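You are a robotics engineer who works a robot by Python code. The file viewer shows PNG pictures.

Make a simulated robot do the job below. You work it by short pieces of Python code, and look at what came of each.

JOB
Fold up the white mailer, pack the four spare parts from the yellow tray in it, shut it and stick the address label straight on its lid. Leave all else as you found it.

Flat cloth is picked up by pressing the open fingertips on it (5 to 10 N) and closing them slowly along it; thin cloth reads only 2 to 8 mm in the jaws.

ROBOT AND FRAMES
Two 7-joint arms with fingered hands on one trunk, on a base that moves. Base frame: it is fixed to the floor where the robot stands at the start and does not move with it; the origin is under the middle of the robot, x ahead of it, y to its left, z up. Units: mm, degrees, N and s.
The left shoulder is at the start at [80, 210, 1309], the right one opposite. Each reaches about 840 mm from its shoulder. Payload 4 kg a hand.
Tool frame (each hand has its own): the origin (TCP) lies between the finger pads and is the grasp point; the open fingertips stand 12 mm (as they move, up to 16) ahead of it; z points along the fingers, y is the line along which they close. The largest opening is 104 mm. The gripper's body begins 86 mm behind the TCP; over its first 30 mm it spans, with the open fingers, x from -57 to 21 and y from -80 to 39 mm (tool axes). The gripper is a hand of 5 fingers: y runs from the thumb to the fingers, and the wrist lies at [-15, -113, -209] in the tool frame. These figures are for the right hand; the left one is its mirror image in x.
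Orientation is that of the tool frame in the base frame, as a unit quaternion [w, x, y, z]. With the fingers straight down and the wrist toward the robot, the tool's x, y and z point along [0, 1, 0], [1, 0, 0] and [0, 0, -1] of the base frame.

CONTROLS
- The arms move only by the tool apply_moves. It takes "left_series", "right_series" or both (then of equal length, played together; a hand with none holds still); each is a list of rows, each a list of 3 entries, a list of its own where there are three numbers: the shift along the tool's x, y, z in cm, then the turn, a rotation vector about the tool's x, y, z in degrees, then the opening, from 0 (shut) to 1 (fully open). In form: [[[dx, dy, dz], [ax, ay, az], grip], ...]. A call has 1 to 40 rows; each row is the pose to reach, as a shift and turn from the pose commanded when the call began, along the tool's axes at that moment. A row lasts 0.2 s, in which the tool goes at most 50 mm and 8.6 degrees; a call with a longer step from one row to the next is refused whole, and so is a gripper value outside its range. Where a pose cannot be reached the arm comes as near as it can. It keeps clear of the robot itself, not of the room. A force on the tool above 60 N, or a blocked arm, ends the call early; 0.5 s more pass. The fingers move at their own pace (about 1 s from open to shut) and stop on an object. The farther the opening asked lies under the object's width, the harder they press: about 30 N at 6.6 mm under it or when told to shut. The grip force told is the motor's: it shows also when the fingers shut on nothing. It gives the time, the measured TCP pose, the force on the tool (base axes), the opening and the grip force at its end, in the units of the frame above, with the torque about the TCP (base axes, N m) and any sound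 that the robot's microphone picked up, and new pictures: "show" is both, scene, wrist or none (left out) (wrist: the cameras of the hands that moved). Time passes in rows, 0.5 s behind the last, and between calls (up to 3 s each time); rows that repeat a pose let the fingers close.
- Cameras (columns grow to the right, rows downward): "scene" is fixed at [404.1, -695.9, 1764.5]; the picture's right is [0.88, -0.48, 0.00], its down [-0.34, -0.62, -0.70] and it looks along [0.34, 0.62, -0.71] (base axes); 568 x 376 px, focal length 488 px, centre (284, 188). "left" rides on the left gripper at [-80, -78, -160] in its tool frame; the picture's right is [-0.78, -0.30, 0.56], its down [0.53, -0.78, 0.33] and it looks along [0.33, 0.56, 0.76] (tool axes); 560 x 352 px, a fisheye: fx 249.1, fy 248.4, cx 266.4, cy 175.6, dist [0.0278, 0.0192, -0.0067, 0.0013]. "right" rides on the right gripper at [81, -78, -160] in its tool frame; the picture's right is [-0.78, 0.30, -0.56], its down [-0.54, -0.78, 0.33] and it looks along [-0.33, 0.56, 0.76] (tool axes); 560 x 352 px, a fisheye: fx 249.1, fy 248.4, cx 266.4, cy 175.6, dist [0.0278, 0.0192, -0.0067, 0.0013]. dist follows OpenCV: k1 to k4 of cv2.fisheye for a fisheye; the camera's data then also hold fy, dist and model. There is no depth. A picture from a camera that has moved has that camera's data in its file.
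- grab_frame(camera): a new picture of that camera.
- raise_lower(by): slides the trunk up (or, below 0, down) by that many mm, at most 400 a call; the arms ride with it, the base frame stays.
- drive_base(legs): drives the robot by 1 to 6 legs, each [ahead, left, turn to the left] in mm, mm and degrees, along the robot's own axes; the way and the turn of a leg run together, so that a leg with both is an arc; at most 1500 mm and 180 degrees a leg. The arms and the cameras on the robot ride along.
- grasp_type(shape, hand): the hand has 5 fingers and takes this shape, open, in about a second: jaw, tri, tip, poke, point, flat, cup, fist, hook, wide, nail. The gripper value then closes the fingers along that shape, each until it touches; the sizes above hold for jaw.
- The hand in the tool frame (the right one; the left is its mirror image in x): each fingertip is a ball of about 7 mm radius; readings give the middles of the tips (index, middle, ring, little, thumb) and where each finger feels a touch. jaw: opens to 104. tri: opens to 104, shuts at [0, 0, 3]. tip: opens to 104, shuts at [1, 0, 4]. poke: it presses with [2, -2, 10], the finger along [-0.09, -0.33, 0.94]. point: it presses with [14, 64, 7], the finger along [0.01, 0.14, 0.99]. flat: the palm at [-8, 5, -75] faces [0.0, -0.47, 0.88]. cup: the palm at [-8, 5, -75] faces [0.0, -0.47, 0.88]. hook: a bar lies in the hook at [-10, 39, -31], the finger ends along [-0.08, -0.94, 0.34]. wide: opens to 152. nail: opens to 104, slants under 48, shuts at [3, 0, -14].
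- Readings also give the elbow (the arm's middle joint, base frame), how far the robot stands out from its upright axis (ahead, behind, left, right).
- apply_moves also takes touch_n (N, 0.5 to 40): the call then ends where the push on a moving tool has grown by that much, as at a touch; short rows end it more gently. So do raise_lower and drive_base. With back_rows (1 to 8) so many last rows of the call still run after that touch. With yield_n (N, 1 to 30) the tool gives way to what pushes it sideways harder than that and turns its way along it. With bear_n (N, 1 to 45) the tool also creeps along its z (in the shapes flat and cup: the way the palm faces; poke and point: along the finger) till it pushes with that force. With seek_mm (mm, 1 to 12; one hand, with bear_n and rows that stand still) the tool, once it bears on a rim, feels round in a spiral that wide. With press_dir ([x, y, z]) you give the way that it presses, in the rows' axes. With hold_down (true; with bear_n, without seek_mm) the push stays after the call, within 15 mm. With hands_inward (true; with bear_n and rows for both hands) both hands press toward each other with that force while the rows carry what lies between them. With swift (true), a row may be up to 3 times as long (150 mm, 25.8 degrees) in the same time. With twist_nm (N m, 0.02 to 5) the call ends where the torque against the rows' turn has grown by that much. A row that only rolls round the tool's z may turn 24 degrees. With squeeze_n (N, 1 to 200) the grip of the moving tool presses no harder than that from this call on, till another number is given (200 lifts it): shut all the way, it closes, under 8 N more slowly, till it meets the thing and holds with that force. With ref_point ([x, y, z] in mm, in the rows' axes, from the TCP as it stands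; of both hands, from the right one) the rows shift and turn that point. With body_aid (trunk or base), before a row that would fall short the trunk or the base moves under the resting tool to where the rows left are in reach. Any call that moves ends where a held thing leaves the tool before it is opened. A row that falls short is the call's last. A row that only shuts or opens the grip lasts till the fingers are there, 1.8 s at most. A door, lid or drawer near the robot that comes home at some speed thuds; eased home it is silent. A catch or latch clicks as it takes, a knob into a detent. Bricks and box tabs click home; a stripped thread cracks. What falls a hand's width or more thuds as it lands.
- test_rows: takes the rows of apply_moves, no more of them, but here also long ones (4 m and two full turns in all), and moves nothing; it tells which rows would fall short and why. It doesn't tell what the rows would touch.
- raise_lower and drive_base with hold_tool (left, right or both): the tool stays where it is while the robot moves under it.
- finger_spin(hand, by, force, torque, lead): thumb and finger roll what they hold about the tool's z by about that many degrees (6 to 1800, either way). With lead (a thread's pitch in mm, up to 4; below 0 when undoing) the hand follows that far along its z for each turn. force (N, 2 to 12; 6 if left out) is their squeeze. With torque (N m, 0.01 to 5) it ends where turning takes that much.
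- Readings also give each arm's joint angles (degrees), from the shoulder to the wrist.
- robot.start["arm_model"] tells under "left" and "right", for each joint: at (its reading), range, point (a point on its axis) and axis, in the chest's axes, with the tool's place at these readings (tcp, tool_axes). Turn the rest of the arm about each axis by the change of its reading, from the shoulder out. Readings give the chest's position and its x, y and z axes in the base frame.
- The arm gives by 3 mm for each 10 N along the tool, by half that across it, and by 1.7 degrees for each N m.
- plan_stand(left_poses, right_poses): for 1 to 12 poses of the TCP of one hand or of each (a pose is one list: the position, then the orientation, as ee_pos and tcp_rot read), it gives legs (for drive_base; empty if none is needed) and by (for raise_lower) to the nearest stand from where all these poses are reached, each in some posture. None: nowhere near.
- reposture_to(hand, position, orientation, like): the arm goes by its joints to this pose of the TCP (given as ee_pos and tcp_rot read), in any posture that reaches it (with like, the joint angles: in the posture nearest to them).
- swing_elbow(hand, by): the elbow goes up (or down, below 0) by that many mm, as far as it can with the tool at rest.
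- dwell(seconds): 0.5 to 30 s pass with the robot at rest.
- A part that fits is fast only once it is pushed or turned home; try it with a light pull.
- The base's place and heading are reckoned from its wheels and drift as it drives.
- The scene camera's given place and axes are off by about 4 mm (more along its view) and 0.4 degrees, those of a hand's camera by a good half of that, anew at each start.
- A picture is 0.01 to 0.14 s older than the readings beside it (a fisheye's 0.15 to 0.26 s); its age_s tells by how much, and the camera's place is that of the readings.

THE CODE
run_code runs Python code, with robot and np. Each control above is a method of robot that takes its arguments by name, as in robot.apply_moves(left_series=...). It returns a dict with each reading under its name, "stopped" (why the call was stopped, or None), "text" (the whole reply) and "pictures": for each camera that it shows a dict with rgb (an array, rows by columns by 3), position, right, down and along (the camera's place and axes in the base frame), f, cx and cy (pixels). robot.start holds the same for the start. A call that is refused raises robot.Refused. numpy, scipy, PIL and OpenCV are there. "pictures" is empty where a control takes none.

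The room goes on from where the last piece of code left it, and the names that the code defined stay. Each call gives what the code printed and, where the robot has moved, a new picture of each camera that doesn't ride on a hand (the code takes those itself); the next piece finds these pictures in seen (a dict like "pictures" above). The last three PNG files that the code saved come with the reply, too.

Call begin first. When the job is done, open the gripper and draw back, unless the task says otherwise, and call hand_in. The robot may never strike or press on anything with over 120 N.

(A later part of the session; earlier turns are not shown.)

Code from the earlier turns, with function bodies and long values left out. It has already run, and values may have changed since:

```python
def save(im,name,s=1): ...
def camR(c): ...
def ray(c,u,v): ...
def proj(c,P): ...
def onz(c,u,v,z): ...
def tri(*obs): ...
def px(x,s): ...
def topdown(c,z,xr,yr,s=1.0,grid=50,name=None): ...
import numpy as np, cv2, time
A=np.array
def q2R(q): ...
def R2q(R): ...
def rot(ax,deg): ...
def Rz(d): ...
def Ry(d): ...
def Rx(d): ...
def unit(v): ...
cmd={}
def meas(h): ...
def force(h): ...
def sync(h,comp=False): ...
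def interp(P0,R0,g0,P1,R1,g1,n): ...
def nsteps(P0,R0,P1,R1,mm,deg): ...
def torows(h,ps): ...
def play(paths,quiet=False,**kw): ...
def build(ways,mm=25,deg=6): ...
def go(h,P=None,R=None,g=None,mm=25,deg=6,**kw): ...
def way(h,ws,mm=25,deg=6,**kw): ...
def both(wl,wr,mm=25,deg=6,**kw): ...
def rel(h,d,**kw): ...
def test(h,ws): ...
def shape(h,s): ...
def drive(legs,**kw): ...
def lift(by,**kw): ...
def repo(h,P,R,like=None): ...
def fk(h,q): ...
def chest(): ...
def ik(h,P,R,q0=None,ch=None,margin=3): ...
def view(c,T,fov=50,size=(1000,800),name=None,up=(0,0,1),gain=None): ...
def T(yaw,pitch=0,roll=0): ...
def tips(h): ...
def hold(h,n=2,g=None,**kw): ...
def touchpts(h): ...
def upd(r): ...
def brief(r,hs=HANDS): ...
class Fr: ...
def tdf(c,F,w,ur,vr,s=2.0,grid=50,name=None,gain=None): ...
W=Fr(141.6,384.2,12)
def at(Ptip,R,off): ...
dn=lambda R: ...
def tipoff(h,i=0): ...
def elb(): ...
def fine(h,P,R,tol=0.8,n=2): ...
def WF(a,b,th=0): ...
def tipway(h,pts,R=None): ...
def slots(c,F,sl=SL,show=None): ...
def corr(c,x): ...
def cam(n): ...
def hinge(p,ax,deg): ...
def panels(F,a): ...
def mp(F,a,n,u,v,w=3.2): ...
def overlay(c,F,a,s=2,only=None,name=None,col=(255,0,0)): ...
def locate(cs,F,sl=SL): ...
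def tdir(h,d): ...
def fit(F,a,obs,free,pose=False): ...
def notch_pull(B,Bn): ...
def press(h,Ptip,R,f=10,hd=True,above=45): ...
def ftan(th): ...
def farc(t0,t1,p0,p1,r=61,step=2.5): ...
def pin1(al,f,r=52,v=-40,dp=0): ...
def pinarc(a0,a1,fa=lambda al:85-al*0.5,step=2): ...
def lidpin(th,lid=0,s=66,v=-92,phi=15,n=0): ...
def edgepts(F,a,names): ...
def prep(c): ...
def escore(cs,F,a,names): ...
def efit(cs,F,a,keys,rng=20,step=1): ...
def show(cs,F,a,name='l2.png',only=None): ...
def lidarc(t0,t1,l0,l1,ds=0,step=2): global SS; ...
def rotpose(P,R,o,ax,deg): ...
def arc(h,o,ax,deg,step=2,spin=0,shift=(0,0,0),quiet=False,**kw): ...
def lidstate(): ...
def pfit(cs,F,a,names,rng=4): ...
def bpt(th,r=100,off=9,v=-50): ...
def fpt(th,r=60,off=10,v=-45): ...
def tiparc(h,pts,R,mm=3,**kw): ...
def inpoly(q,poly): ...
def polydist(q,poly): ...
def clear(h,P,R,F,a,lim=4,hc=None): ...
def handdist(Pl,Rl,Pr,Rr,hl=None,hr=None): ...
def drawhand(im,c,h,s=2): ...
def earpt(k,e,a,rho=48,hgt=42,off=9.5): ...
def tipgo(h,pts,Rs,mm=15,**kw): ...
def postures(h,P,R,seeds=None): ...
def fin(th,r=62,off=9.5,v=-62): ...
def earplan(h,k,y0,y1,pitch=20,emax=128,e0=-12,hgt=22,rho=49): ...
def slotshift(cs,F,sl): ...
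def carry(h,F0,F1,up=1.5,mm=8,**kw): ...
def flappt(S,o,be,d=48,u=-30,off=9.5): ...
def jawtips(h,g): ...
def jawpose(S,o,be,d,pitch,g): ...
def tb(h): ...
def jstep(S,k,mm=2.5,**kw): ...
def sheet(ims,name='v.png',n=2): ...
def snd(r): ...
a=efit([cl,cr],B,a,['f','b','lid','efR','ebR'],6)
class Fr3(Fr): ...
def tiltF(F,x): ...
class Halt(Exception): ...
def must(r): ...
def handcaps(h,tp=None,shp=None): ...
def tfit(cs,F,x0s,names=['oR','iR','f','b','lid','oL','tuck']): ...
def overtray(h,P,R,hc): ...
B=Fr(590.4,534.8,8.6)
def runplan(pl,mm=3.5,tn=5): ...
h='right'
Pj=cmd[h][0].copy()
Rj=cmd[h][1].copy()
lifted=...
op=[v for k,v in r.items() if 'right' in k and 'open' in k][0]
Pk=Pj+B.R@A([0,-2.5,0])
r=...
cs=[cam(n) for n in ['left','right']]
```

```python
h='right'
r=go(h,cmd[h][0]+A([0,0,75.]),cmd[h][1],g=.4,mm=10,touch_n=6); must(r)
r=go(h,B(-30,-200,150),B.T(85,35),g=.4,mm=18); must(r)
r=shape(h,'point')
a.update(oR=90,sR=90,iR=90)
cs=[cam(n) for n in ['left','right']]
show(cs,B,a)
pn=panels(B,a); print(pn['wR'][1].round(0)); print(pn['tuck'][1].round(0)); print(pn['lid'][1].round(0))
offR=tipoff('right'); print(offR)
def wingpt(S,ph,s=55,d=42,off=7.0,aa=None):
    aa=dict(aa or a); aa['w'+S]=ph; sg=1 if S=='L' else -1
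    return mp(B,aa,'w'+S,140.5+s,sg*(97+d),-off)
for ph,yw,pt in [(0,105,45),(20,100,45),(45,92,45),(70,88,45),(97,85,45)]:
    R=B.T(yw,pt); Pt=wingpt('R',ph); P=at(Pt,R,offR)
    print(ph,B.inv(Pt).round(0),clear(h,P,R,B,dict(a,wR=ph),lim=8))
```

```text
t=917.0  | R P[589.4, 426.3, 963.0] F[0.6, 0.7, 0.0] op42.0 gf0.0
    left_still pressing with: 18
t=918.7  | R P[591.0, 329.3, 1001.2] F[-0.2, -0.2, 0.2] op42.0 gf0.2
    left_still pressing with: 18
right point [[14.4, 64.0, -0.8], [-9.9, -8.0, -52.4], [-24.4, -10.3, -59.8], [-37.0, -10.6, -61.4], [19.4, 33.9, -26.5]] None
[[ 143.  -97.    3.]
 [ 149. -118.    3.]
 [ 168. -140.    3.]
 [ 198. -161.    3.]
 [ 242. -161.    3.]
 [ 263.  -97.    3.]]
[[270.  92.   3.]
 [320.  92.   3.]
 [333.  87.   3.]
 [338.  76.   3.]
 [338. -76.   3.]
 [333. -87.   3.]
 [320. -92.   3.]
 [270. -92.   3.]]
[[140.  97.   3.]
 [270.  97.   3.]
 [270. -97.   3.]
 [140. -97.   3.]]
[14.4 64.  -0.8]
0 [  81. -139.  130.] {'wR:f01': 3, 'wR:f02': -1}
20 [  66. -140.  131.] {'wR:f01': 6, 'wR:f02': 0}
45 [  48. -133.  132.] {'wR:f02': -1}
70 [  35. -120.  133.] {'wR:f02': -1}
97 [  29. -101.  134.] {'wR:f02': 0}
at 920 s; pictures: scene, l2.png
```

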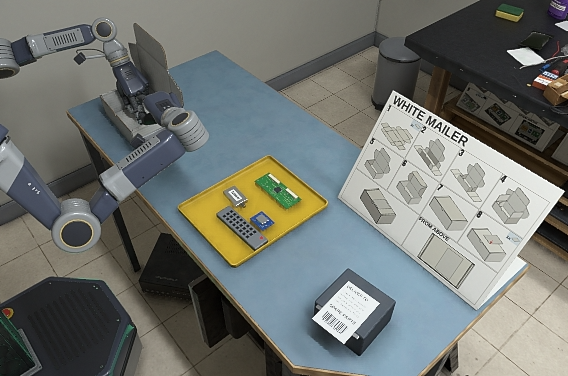

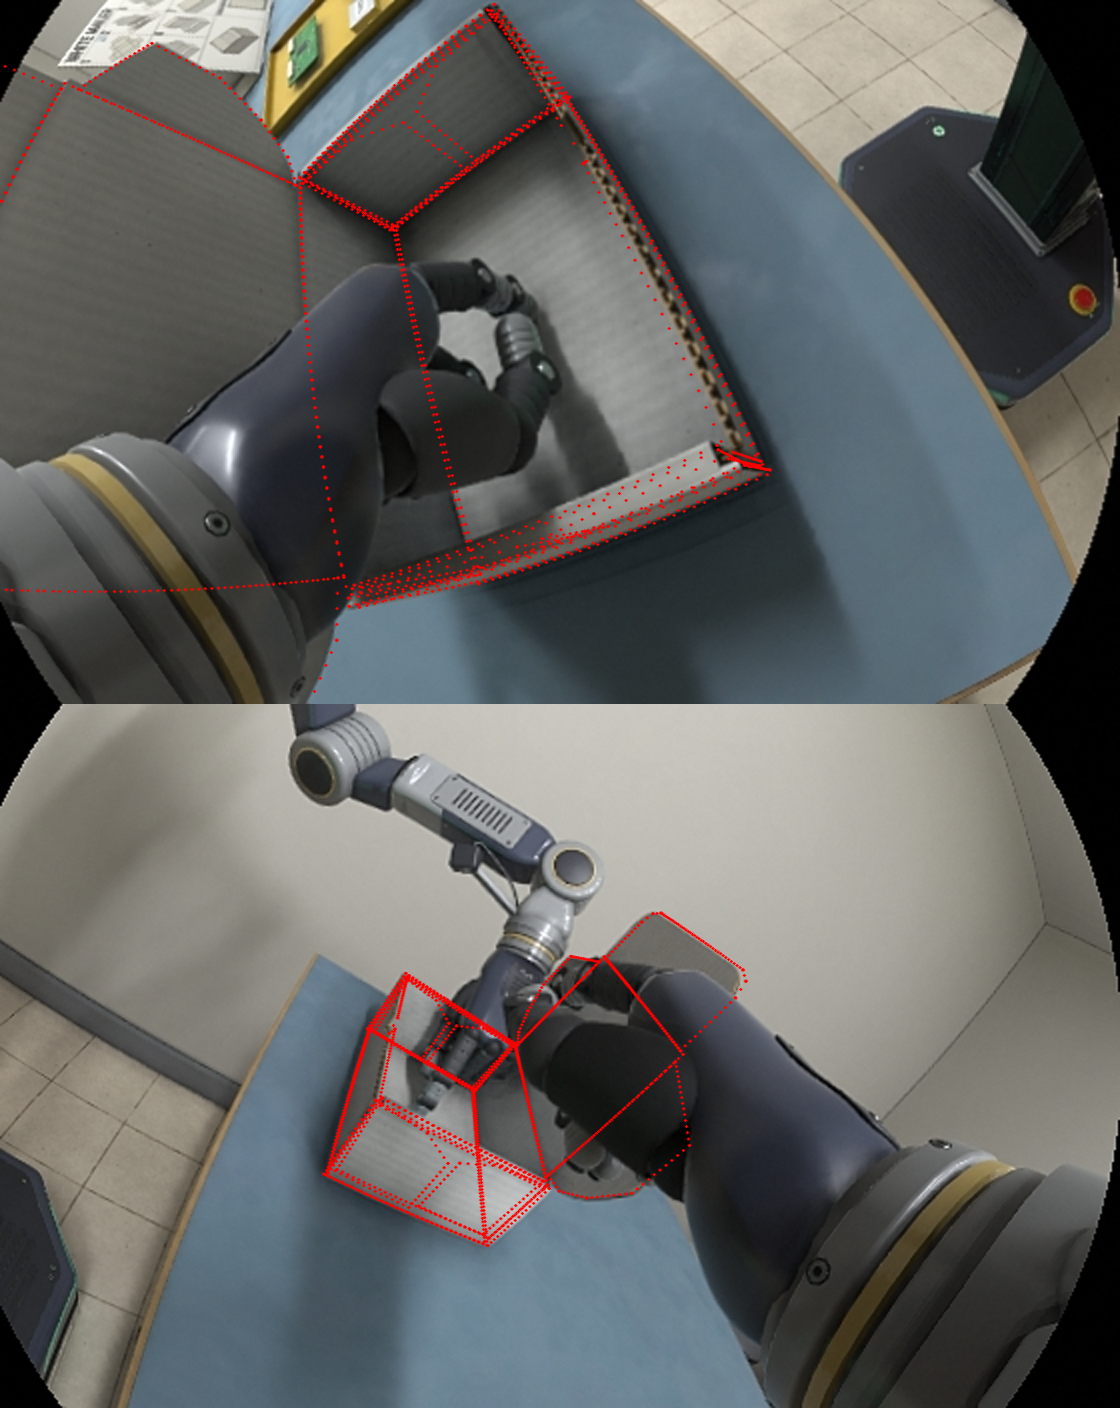

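```python
h='right'
wp=[(0,103,45),(20,100,45),(45,92,45),(70,88,45),(97,85,45)]
R=B.T(103,45)
ws=[(at(B(60,-215,150),B.T(95,42),offR),B.T(95,42)),(at(B(92,-190,138),R,offR),R),(at(B(92,-139,132),R,offR),R)]
print(test(h,ws+[(at(wingpt('R',ph),B.T(yw,pt),offR),B.T(yw,pt)) for ph,yw,pt in wp])['stopped'])
r=way(h,ws[:2],mm=15); must(r)
r=way(h,ws[2:],mm=8,touch_n=4); must(r)
print(B.inv(tips(h)[0]), elb(h) if True else '')
cs=[cam(n) for n in ['left','right']]
show(cs,B,a)
```

```text
right hand would fall short: row 1, 2, 3, 4, 5 (row 1: joint 4 at its end (1 is at the shoulder); short by 8.0 mm and 1.0 degrees; another posture of the arm reaches the last pose; with body_aid the robot looks for a place from which the rows are in reach)
right fingertips at the last pose, as now bent (base frame): [[633.0, 439.0, 983.0], [663.0, 353.0, 970.0], [678.0, 347.0, 974.0], [690.0, 346.0, 974.0], [631.0, 399.0, 981.0]]
None
!! off by [-39.  -33.5  17.9]
t=923.3  | R P[700.6, 290.9, 960.1] F[-0.3, 0.7, -0.1] op95.9 gf0.0
    left_still pressing with: 18
    right hand out of reach, approached as far as the arm can: row 9 (row 9: joint 4 at its end (1 is at the shoulder); short by 6.0 mm and 1.0 degrees)
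!! off by [-31.1 -79.3  22.5]
t=923.8  | R P[700.9, 295.6, 958.7] F[0.6, -0.5, -0.1] op95.9 gf0.1
    left_still pressing with: 18
    right hand out of reach, approached as far as the arm can: row 1 (row 1: joint 4 at its end (1 is at the shoulder); short by 4.0 mm and 0.0 degrees)
Traceback (most recent call last):
  File "code110", line 8, in <module>
    print(B.inv(tips(h)[0]), elb(h) if True else '')
                             ~~~^^^
TypeError: elb() takes 0 positional arguments but 1 was given
at 924 s; pictures: scene
```

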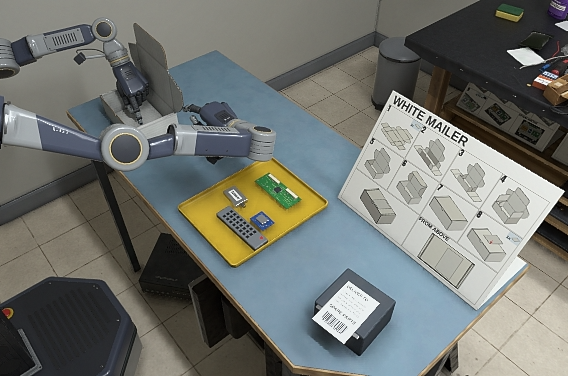

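```python
sync('right')
r=go('left',cmd['left'][0]+B.R@A([-4,0,16.]),cmd['left'][1],mm=6); must(r)
r=drive([[80,0,0]],hold_tool='both')
print(r['text'][:1500])
cs=[cam(n) for n in ['left','right']]
show(cs,B,a)
```

```text
t=924.9  | L P[579.8, 598.4, 874.0] F[0.7, 1.4, -0.2] op0.2 gf0.1
t=927.1  | L P[576.3, 594.7, 873.5] F[-0.5, 0.4, 0.0] op0.2 gf0.0 | R P[694.9, 291.7, 958.9] F[-0.4, -0.3, -1.1] op95.9 gf0.1
base [165.6, 386.1, 11.6]
t: 927.1
left_ee_pos: [576.3, 594.7, 873.5]
left_tcp_rot: [-0.083, 0.99, 0.116, -0.008]
left_contact_force: [-0.5, 0.4, 0.0]
left_ft_torque: [-0.03, 0.02, 0.03]
left_opening: 0.2
left_gripper_force: 0.0
left_shape: point
left_fingertips: [[-14.3, 62.1, 0.5], [11.0, -6.6, -58.0], [23.7, -9.7, -62.4], [35.9, -9.1, -67.6], [-17.7, 30.6, -27.3]]
left_joint angles: [39.5, 38.0, -62.7, 88.1, 58.2, -90.5, -58.1]
left_elbow: [295.7, 758.6, 1006.2]
right_ee_pos: [694.9, 291.7, 958.9]
right_tcp_rot: [-0.04, -0.106, 0.928, 0.354]
right_contact_force: [-0.4, -0.3, -1.1]
right_ft_torque: [0.01, 0.0, 0.01]
right_opening: 95.9
right_gripper_force: 0.1
right_shape: point
right_fingertips: [[13.2, 63.1, 0.2], [-9.3, -6.8, -58.9], [-24.4, -10.4, -62.7], [-37.0, -10.4, -67.1], [18.2, 30.1, -27.7]]
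right_joint angles: [42.1, 46.0, -36.9, 49.0, 103.5, -105.6, -94.8]
right_elbow: [457.8, 85.2, 1030.8]
trunk travel left (down, up): [-624.0, 216.0]
robot x, y, heading: [165.6, 386.1, 11.6]
stands out: [562.0, 270.0, 409.0, 472.0]
chest position: [167.1, 388.0, 1248.4]
chest axes: [[0.9783, 0.2071, -0.0021], [-0.2071, 0.9783, 0.0004], [0.0021, 0.0001, 1.0]]
at 927 s; pictures: scene, l2.png
```

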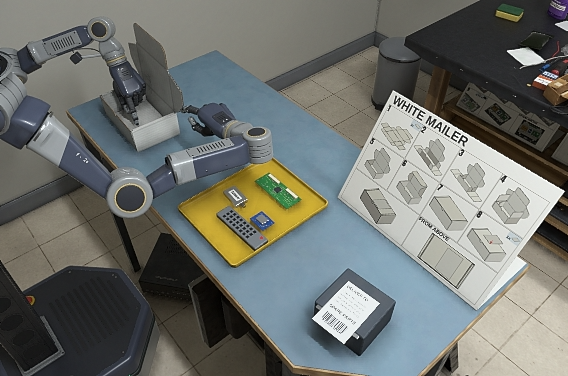

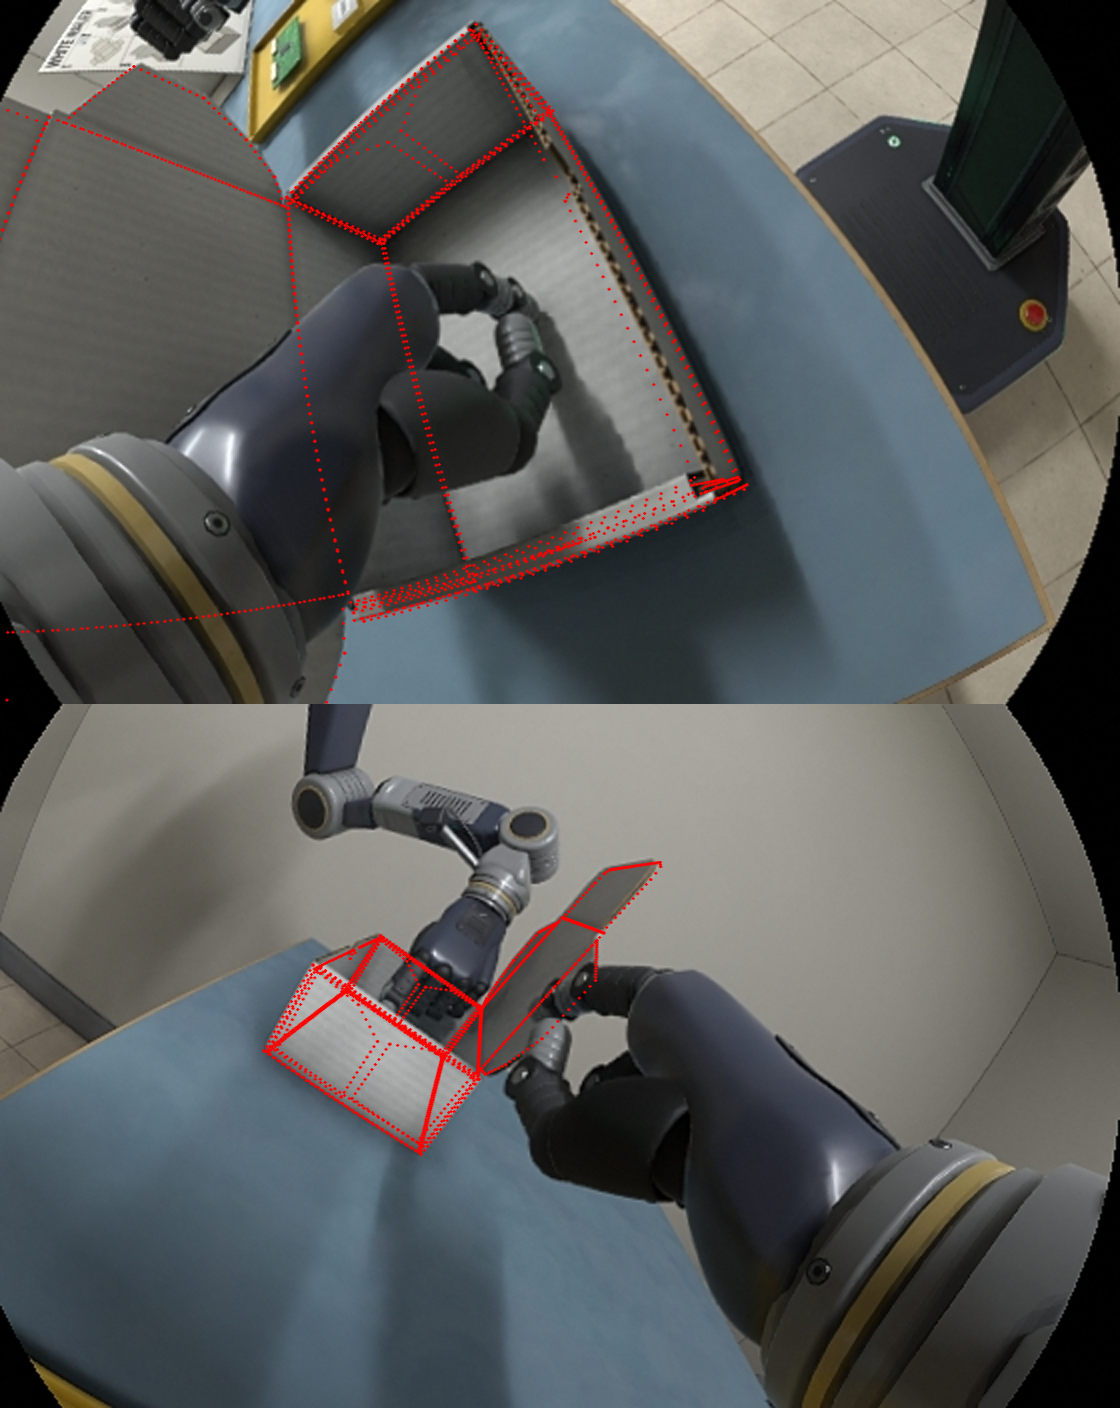

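```python
Bn=pfit(cs,B,a,['f','oL','sL','oR','sR','iR','b'],rng=3); print(Bn)
offL=tipoff('left'); R=B.T(-87,-6)
r=go('left',at(B(-1,-3,16),R,offL),R,mm=5,touch_n=4); must(r)
r=hold('left',10,bear_n=18,hold_down=True)
print([ (j['range']) for j in robot.start['arm_model']['right']['joints']] if 'joints' in robot.start['arm_model']['right'] else robot.start['arm_model']['right'])
h='right'
for yw0 in [103,97,92]:
    R=B.T(yw0,45)
    ws=[(at(B(92,-185,135),R,offR),R),(at(B(92,-139,132),R,offR),R)]
    print(yw0); test(h,ws+[(at(wingpt('R',ph),B.T(min(yw,yw0),pt),offR),B.T(min(yw,yw0),pt)) for ph,yw,pt in wp])
```

```text
pose shift [-2.5 -0.9  0.5]
Fr(588.1,533.5,9.1)
t=928.4  | L P[592.2, 596.4, 872.2] F[-0.4, -1.1, 0.8] op0.2 gf0.0
t=930.5  | L P[592.5, 595.2, 861.5] F[-1.8, 6.0, 16.0] op0.2 gf0.1 touch[[591.1, 526.0, 851.3], None, None, None, None]
    left_mean force: [-1.42, 3.88, 12.58]
    left_still pressing with: 18
    right_mean force: [-0.07, -0.21, -0.04]
{'at': [74.77, 53.63, -37.07, 87.99, 52.8, -93.79, -19.03], 'range': [[-107.0, 107.0], [-66.0, 124.0], [-147.0, 147.0], [2.0, 147.0], [-164.0, 164.0], [-115.0, 115.0], [-172.0, 172.0]], 'point': [[77.1, -208.8, 70.4], [77.3, -208.8, 0.4], [96.4, -278.8, -52.8], [127.0, -436.1, -190.0], [191.6, -452.0, -117.9], [336.8, -518.2, 9.2], [379.1, -518.2, -46.6]], 'axis': [[0.0021, -0.0009, -1.0], [-0.9649, -0.2627, -0.0018], [0.2128, -0.7775, -0.5918], [-0.677, -0.5541, 0.4845], [0.7116, -0.3247, 0.623], [-0.2596, -0.9456, -0.1963], [0.6043, -0.0005, -0.7967]], 'slides': [False, False, False, False, False, False, False], 'tcp': [450.9, -503.4, -199.7], 'tool_axes': [[-0.0002, 1.0, -0.0008], [1.0, 0.0002, 0.0032], [0.0032, -0.0008, -1.0]]}
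103
right hand would fall short: row 1 (row 1: joint 4 at its end (1 is at the shoulder); short by 4.0 mm and 1.0 degrees; another posture of the arm reaches the last pose; with body_aid the robot looks for a place from which the rows are in reach)
right fingertips at the last pose, as now bent (base frame): [[635.0, 441.0, 983.0], [665.0, 352.0, 974.0], [680.0, 348.0, 976.0], [692.0, 346.0, 978.0], [634.0, 399.0, 978.0]]
97
every row is in reach
right fingertips at the last pose, as now bent (base frame): [[635.0, 441.0, 983.0], [665.0, 352.0, 974.0], [680.0, 348.0, 976.0], [692.0, 346.0, 978.0], [634.0, 399.0, 978.0]]
92
every row is in reach
right fingertips at the last pose, as now bent (base frame): [[635.0, 441.0, 983.0], [665.0, 352.0, 974.0], [680.0, 348.0, 976.0], [692.0, 346.0, 978.0], [634.0, 399.0, 978.0]]
at 931 s; pictures: scene
```

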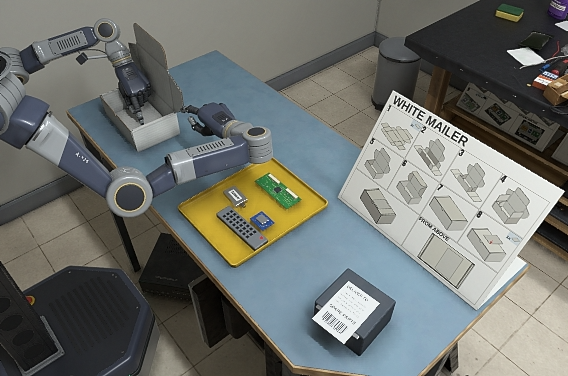

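```python
B=Bn
R=B.T(96,45)
r=way(h,[(at(B(92,-185,135),R,offR),R),(at(B(92,-139,132),R,offR),R)],mm=8,touch_n=4); must(r)
aa=dict(a,lid=1)
pl=[(-5,96),(10,96),(25,95),(38,93),(50,92)]
r=tiparc(h,[wingpt('R',ph,aa=aa) for ph,yw in pl],[B.T(yw,45) for ph,yw in pl],mm=3,touch_n=6); must(r)
cs=[cam(n) for n in ['left','right']]
a['wR']=48; a['lid']=0
print(efit(cs,B,a,['lid','wR'],rng=15))
show(cs,B,a)
```

```text
t=935.6  | R P[726.0, 374.0, 937.9] F[-0.6, 0.8, -0.2] op95.9 gf0.0
    left_still pressing with: 18
right tip [  43.5 -129.   132.2] F [ 1.5 -1.5 -0.2] touch [[37.3, -121.0, 132.3], None, None, None, None]
{'lid': 2.0, 'wR': 51.0}
{'f': 90.0, 'b': 89.0, 'lid': 2.0, 'tuck': 0, 'efL': 90, 'efR': 88.0, 'ebL': 90, 'ebR': 91.0, 'oL': 90, 'oR': 90, 'sL': 90, 'sR': 90, 'iL': 90, 'iR': 90, 'wL': 0, 'wR': 51.0}
at 941 s; pictures: scene, l2.png
```

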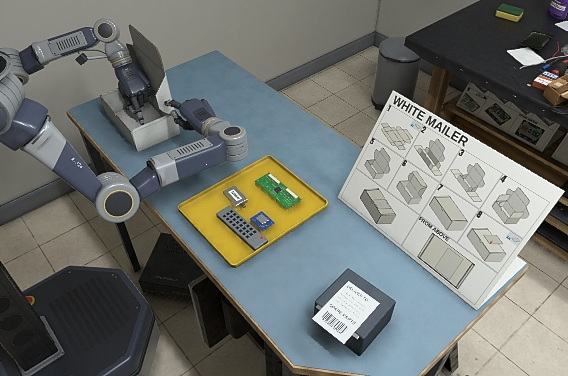

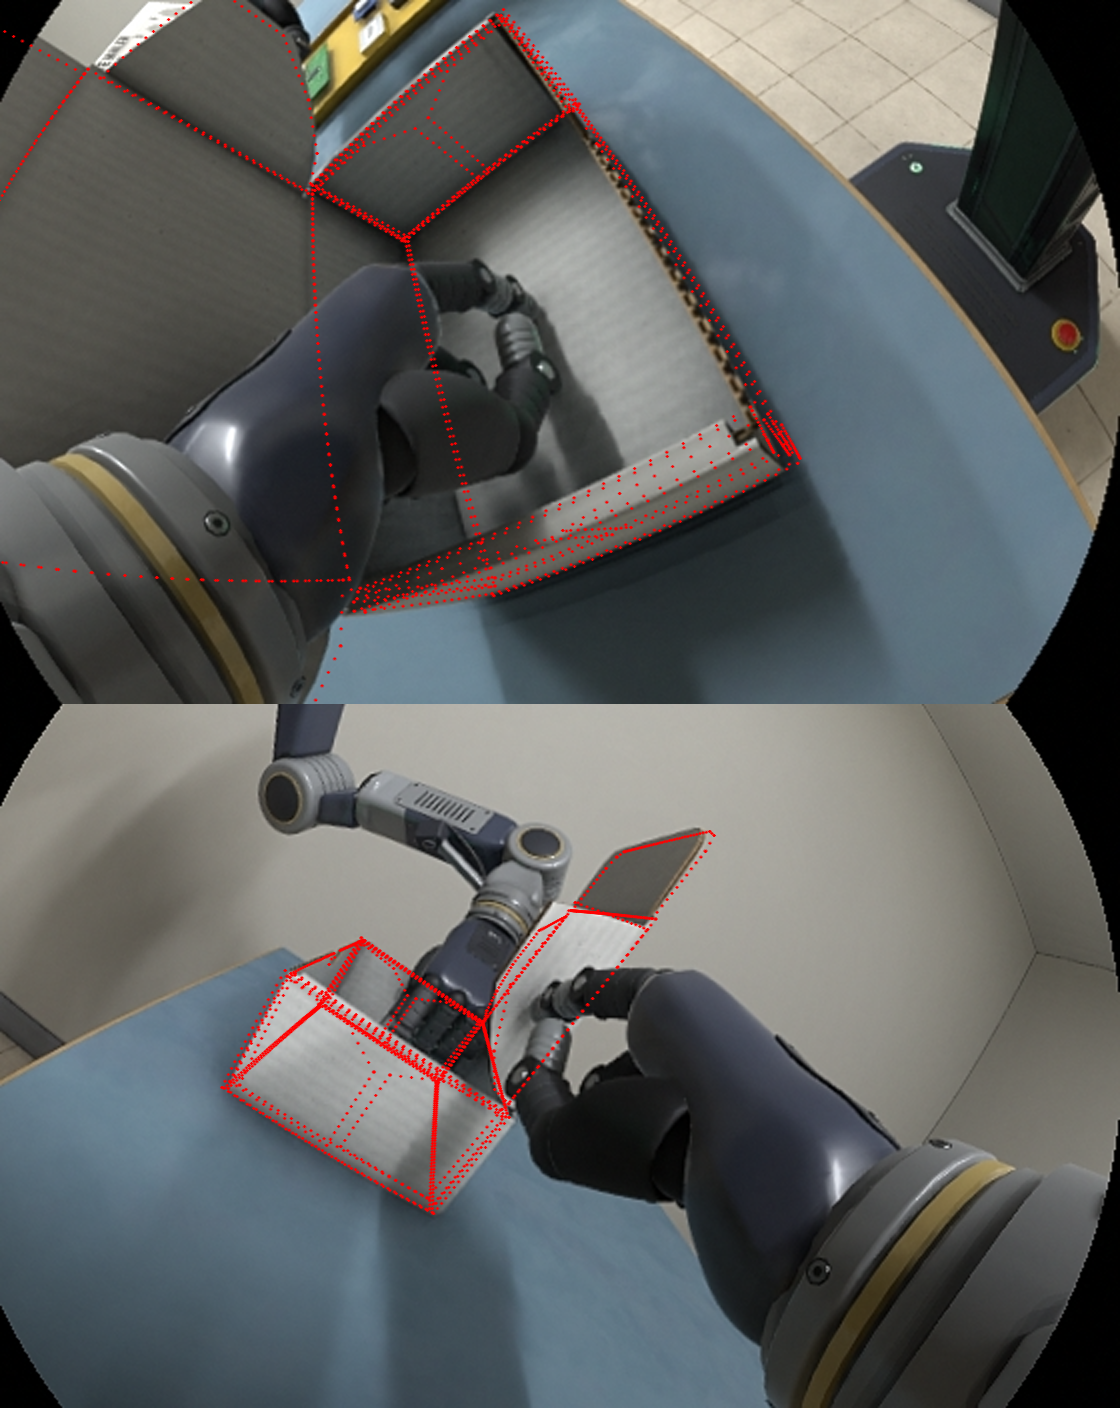

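```python
pl=[(62,90),(74,88),(85,86),(93,85)]
r=tiparc(h,[wingpt('R',ph,aa=aa) for ph,yw in pl],[B.T(yw,45) for ph,yw in pl],mm=3,touch_n=6); must(r)
r=hold(h,6)
cs1=[cam(n) for n in ['left','right']]
a['wR']=94
efit(cs1,B,a,['lid','wR'],rng=12)
show(cs1,B,a,name='w1.png')
r=tiparc(h,[wingpt('R',ph,aa=aa,off=7+e) for ph,e in [(80,0),(65,0),(50,4),(45,25)]],[B.T(85,45)]*4,mm=6,touch_n=6); must(r)
cs=[cam(n) for n in ['left','right']]
a['wR']=57
efit(cs,B,a,['lid','wR'],rng=15)
show(cs,B,a)
```

```text
right tip [  26.9 -103.4  131.5] F [ 0.8 -1.9  0.3] touch [[31.4, -95.6, 133.0], None, None, None, None]
t=946.3  | R P[646.7, 393.7, 936.7] F[0.3, -1.4, 0.0] op96.1 gf0.0 touch[[632.7, 445.2, 982.1], None, None, None, None]
    left_mean force: [-1.71, 2.74, 17.63]
    left_still pressing with: 18
    right_mean force: [0.6, -1.48, 0.11]
{'lid': -3.0, 'wR': 95.0}
right tip [  63.3 -148.2  130.7] F [-0.   0.1 -0. ] touch None
{'lid': 0.0, 'wR': 56.0}
at 950 s; pictures: scene, w1.png, l2.png
```

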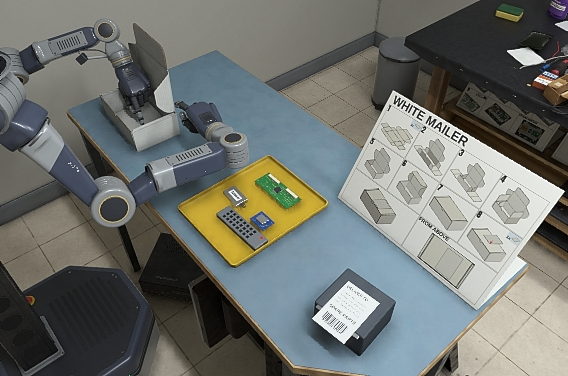

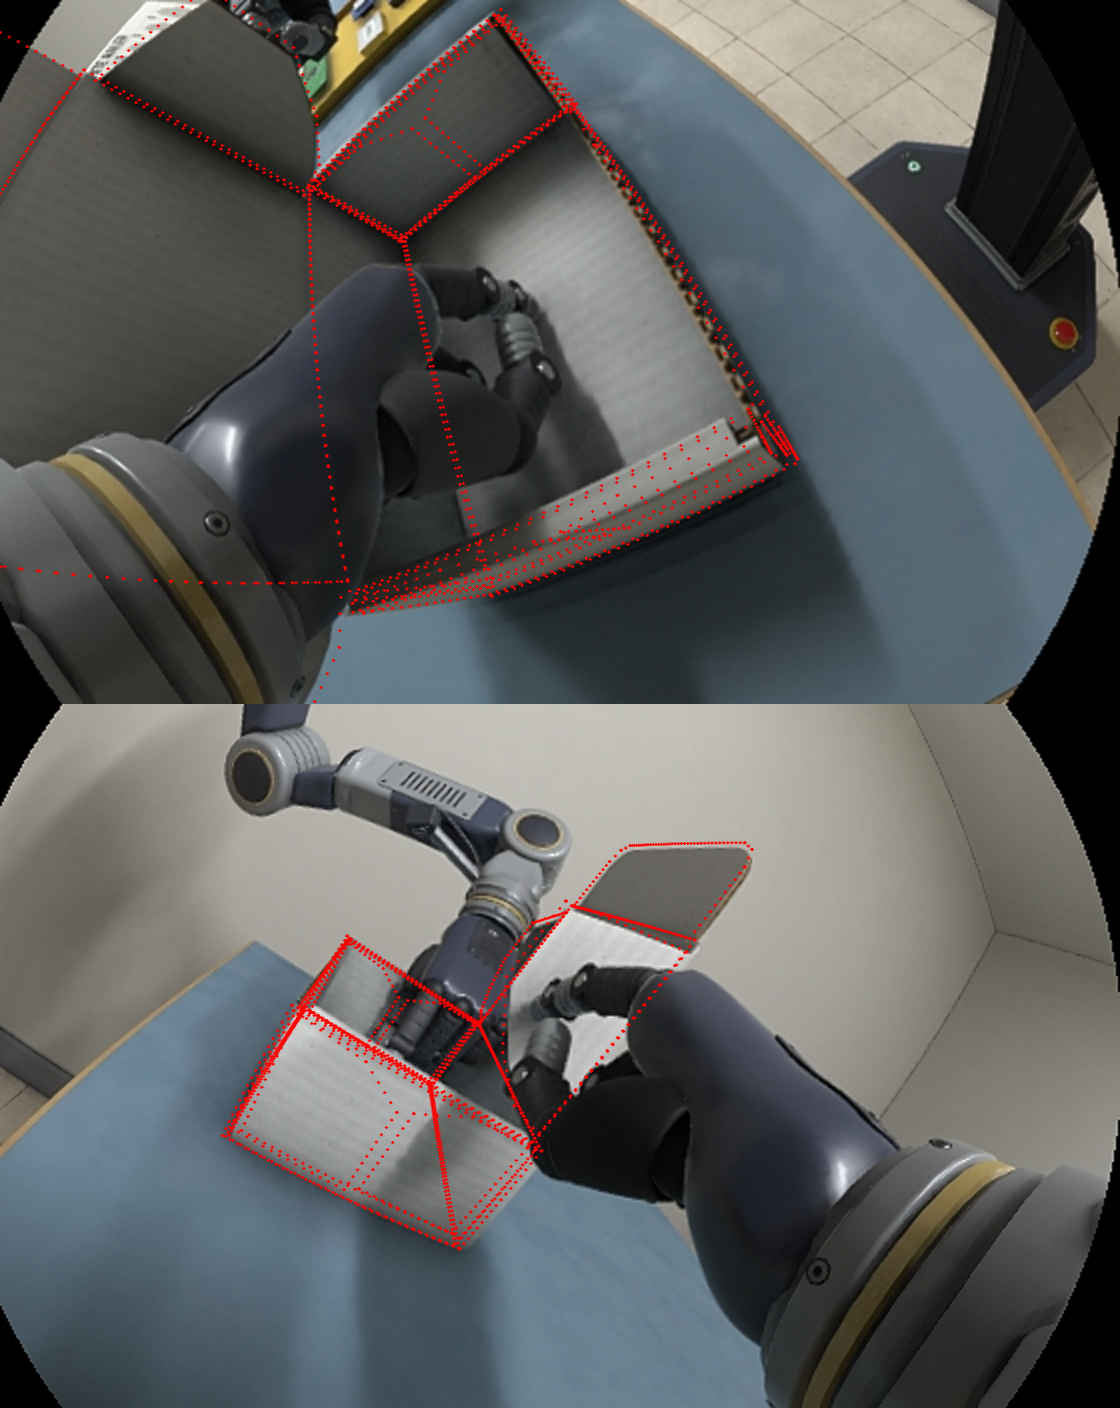

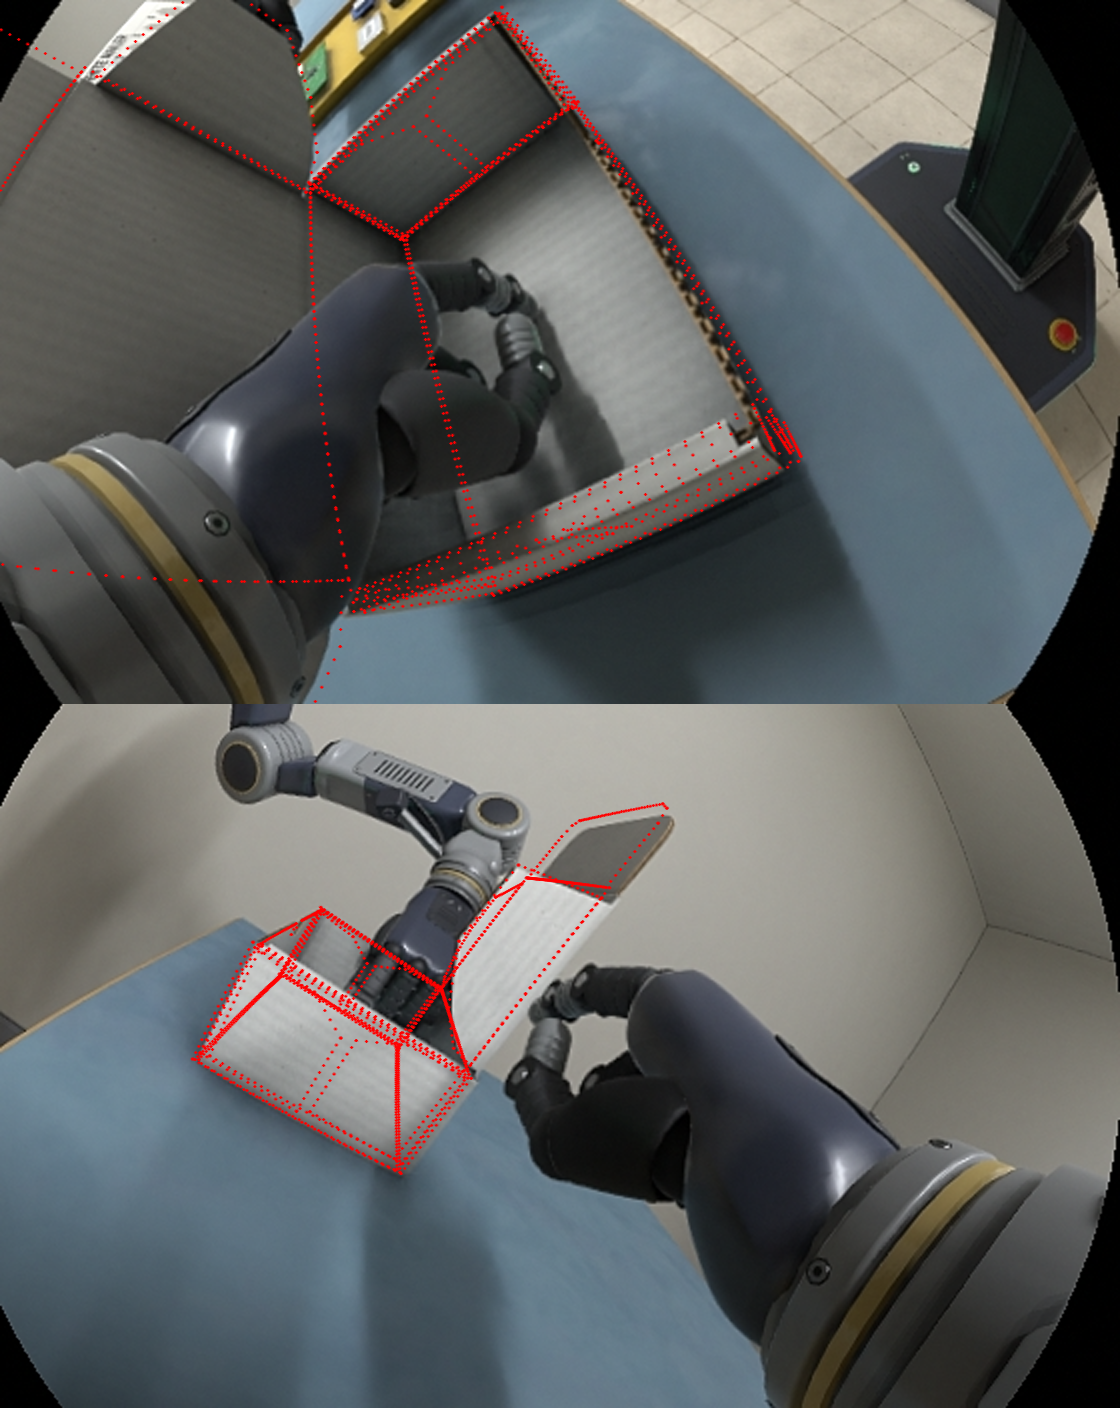

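```python
a['lid']=-3
r=go('left',cmd['left'][0]+B.R@A([-12,0,25.]),cmd['left'][1],mm=8); must(r)
r=go('left',cmd['left'][0]+B.R@A([-10,0,95.]),cmd['left'][1],mm=20); must(r)
r=go('left',B(-70,230,190),B.T(-60,15),mm=25); must(r)
h='right'
r=go(h,cmd[h][0]+B.R@A([-30,-70,50.]),B.T(75,30),mm=20); must(r)
r=shape(h,'jaw')
R=W.T(0,0); P=W(470,-470,170)
print(test(h,[(P,R)])['stopped'])
```

```text
t=950.7  | L P[580.8, 593.5, 878.0] F[-0.3, -0.1, -0.9] op95.6 gf0.1
t=952.3  | L P[572.9, 587.0, 971.8] F[-0.6, 1.3, 0.3] op95.6 gf0.0
t=954.4  | L P[482.4, 741.5, 1043.2] F[0.2, 0.1, 0.3] op95.6 gf0.0
t=955.8  | R P[671.7, 279.0, 986.2] F[1.1, 0.4, -0.1] op96.1 gf0.1
right jaw [[6.0, 59.0, 3.4], [-10.5, 55.0, 3.8], [-27.3, 50.9, 1.6], [-42.6, 44.7, -13.3], [0.8, -55.9, 2.6]] None
every row is in reach
right fingertips at the last pose, as now bent (base frame): [[756.0, 42.0, 1018.0], [757.0, 25.0, 1017.0], [755.0, 8.0, 1019.0], [754.0, -7.0, 1035.0], [644.0, 13.0, 1018.0]]
None
at 957 s; pictures: scene
```

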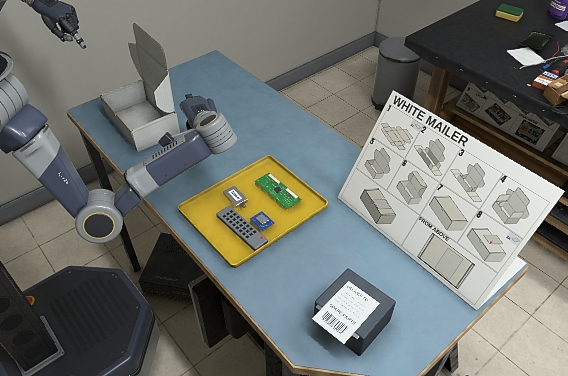

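```python
h='right'
r=way(h,[(W(480,-380,170),W.T(35,10)),(W(470,-590,110),W.T(0,-10))],mm=25); must(r)
c1=cam('right')
r=go(h,W(560,-540,100),W.T(0,-15),mm=25); must(r)
c2=cam('right')
tdf(c1,W,8,(340,700),(-640,-300),s=3,name='t1.png')
tdf(c2,W,8,(340,700),(-640,-300),s=3,name='t2.png')
save(np.vstack([c1['rgb'],c2['rgb']]),'l2.png',2)
print(W.inv(c1['position']),W.inv(c2['position']))
```

```text
t=962.5  | R P[725.5, -93.6, 956.7] F[0.0, 0.7, 0.8] op96.2 gf0.0
t=964.0  | R P[805.1, -25.5, 948.5] F[-0.3, 0.2, -0.4] op96.2 gf0.0
[ 422.8 -506.6  283. ] [ 531.2 -456.9  276.7]
at 964 s; pictures: scene, t1.png, t2.png, l2.png
```

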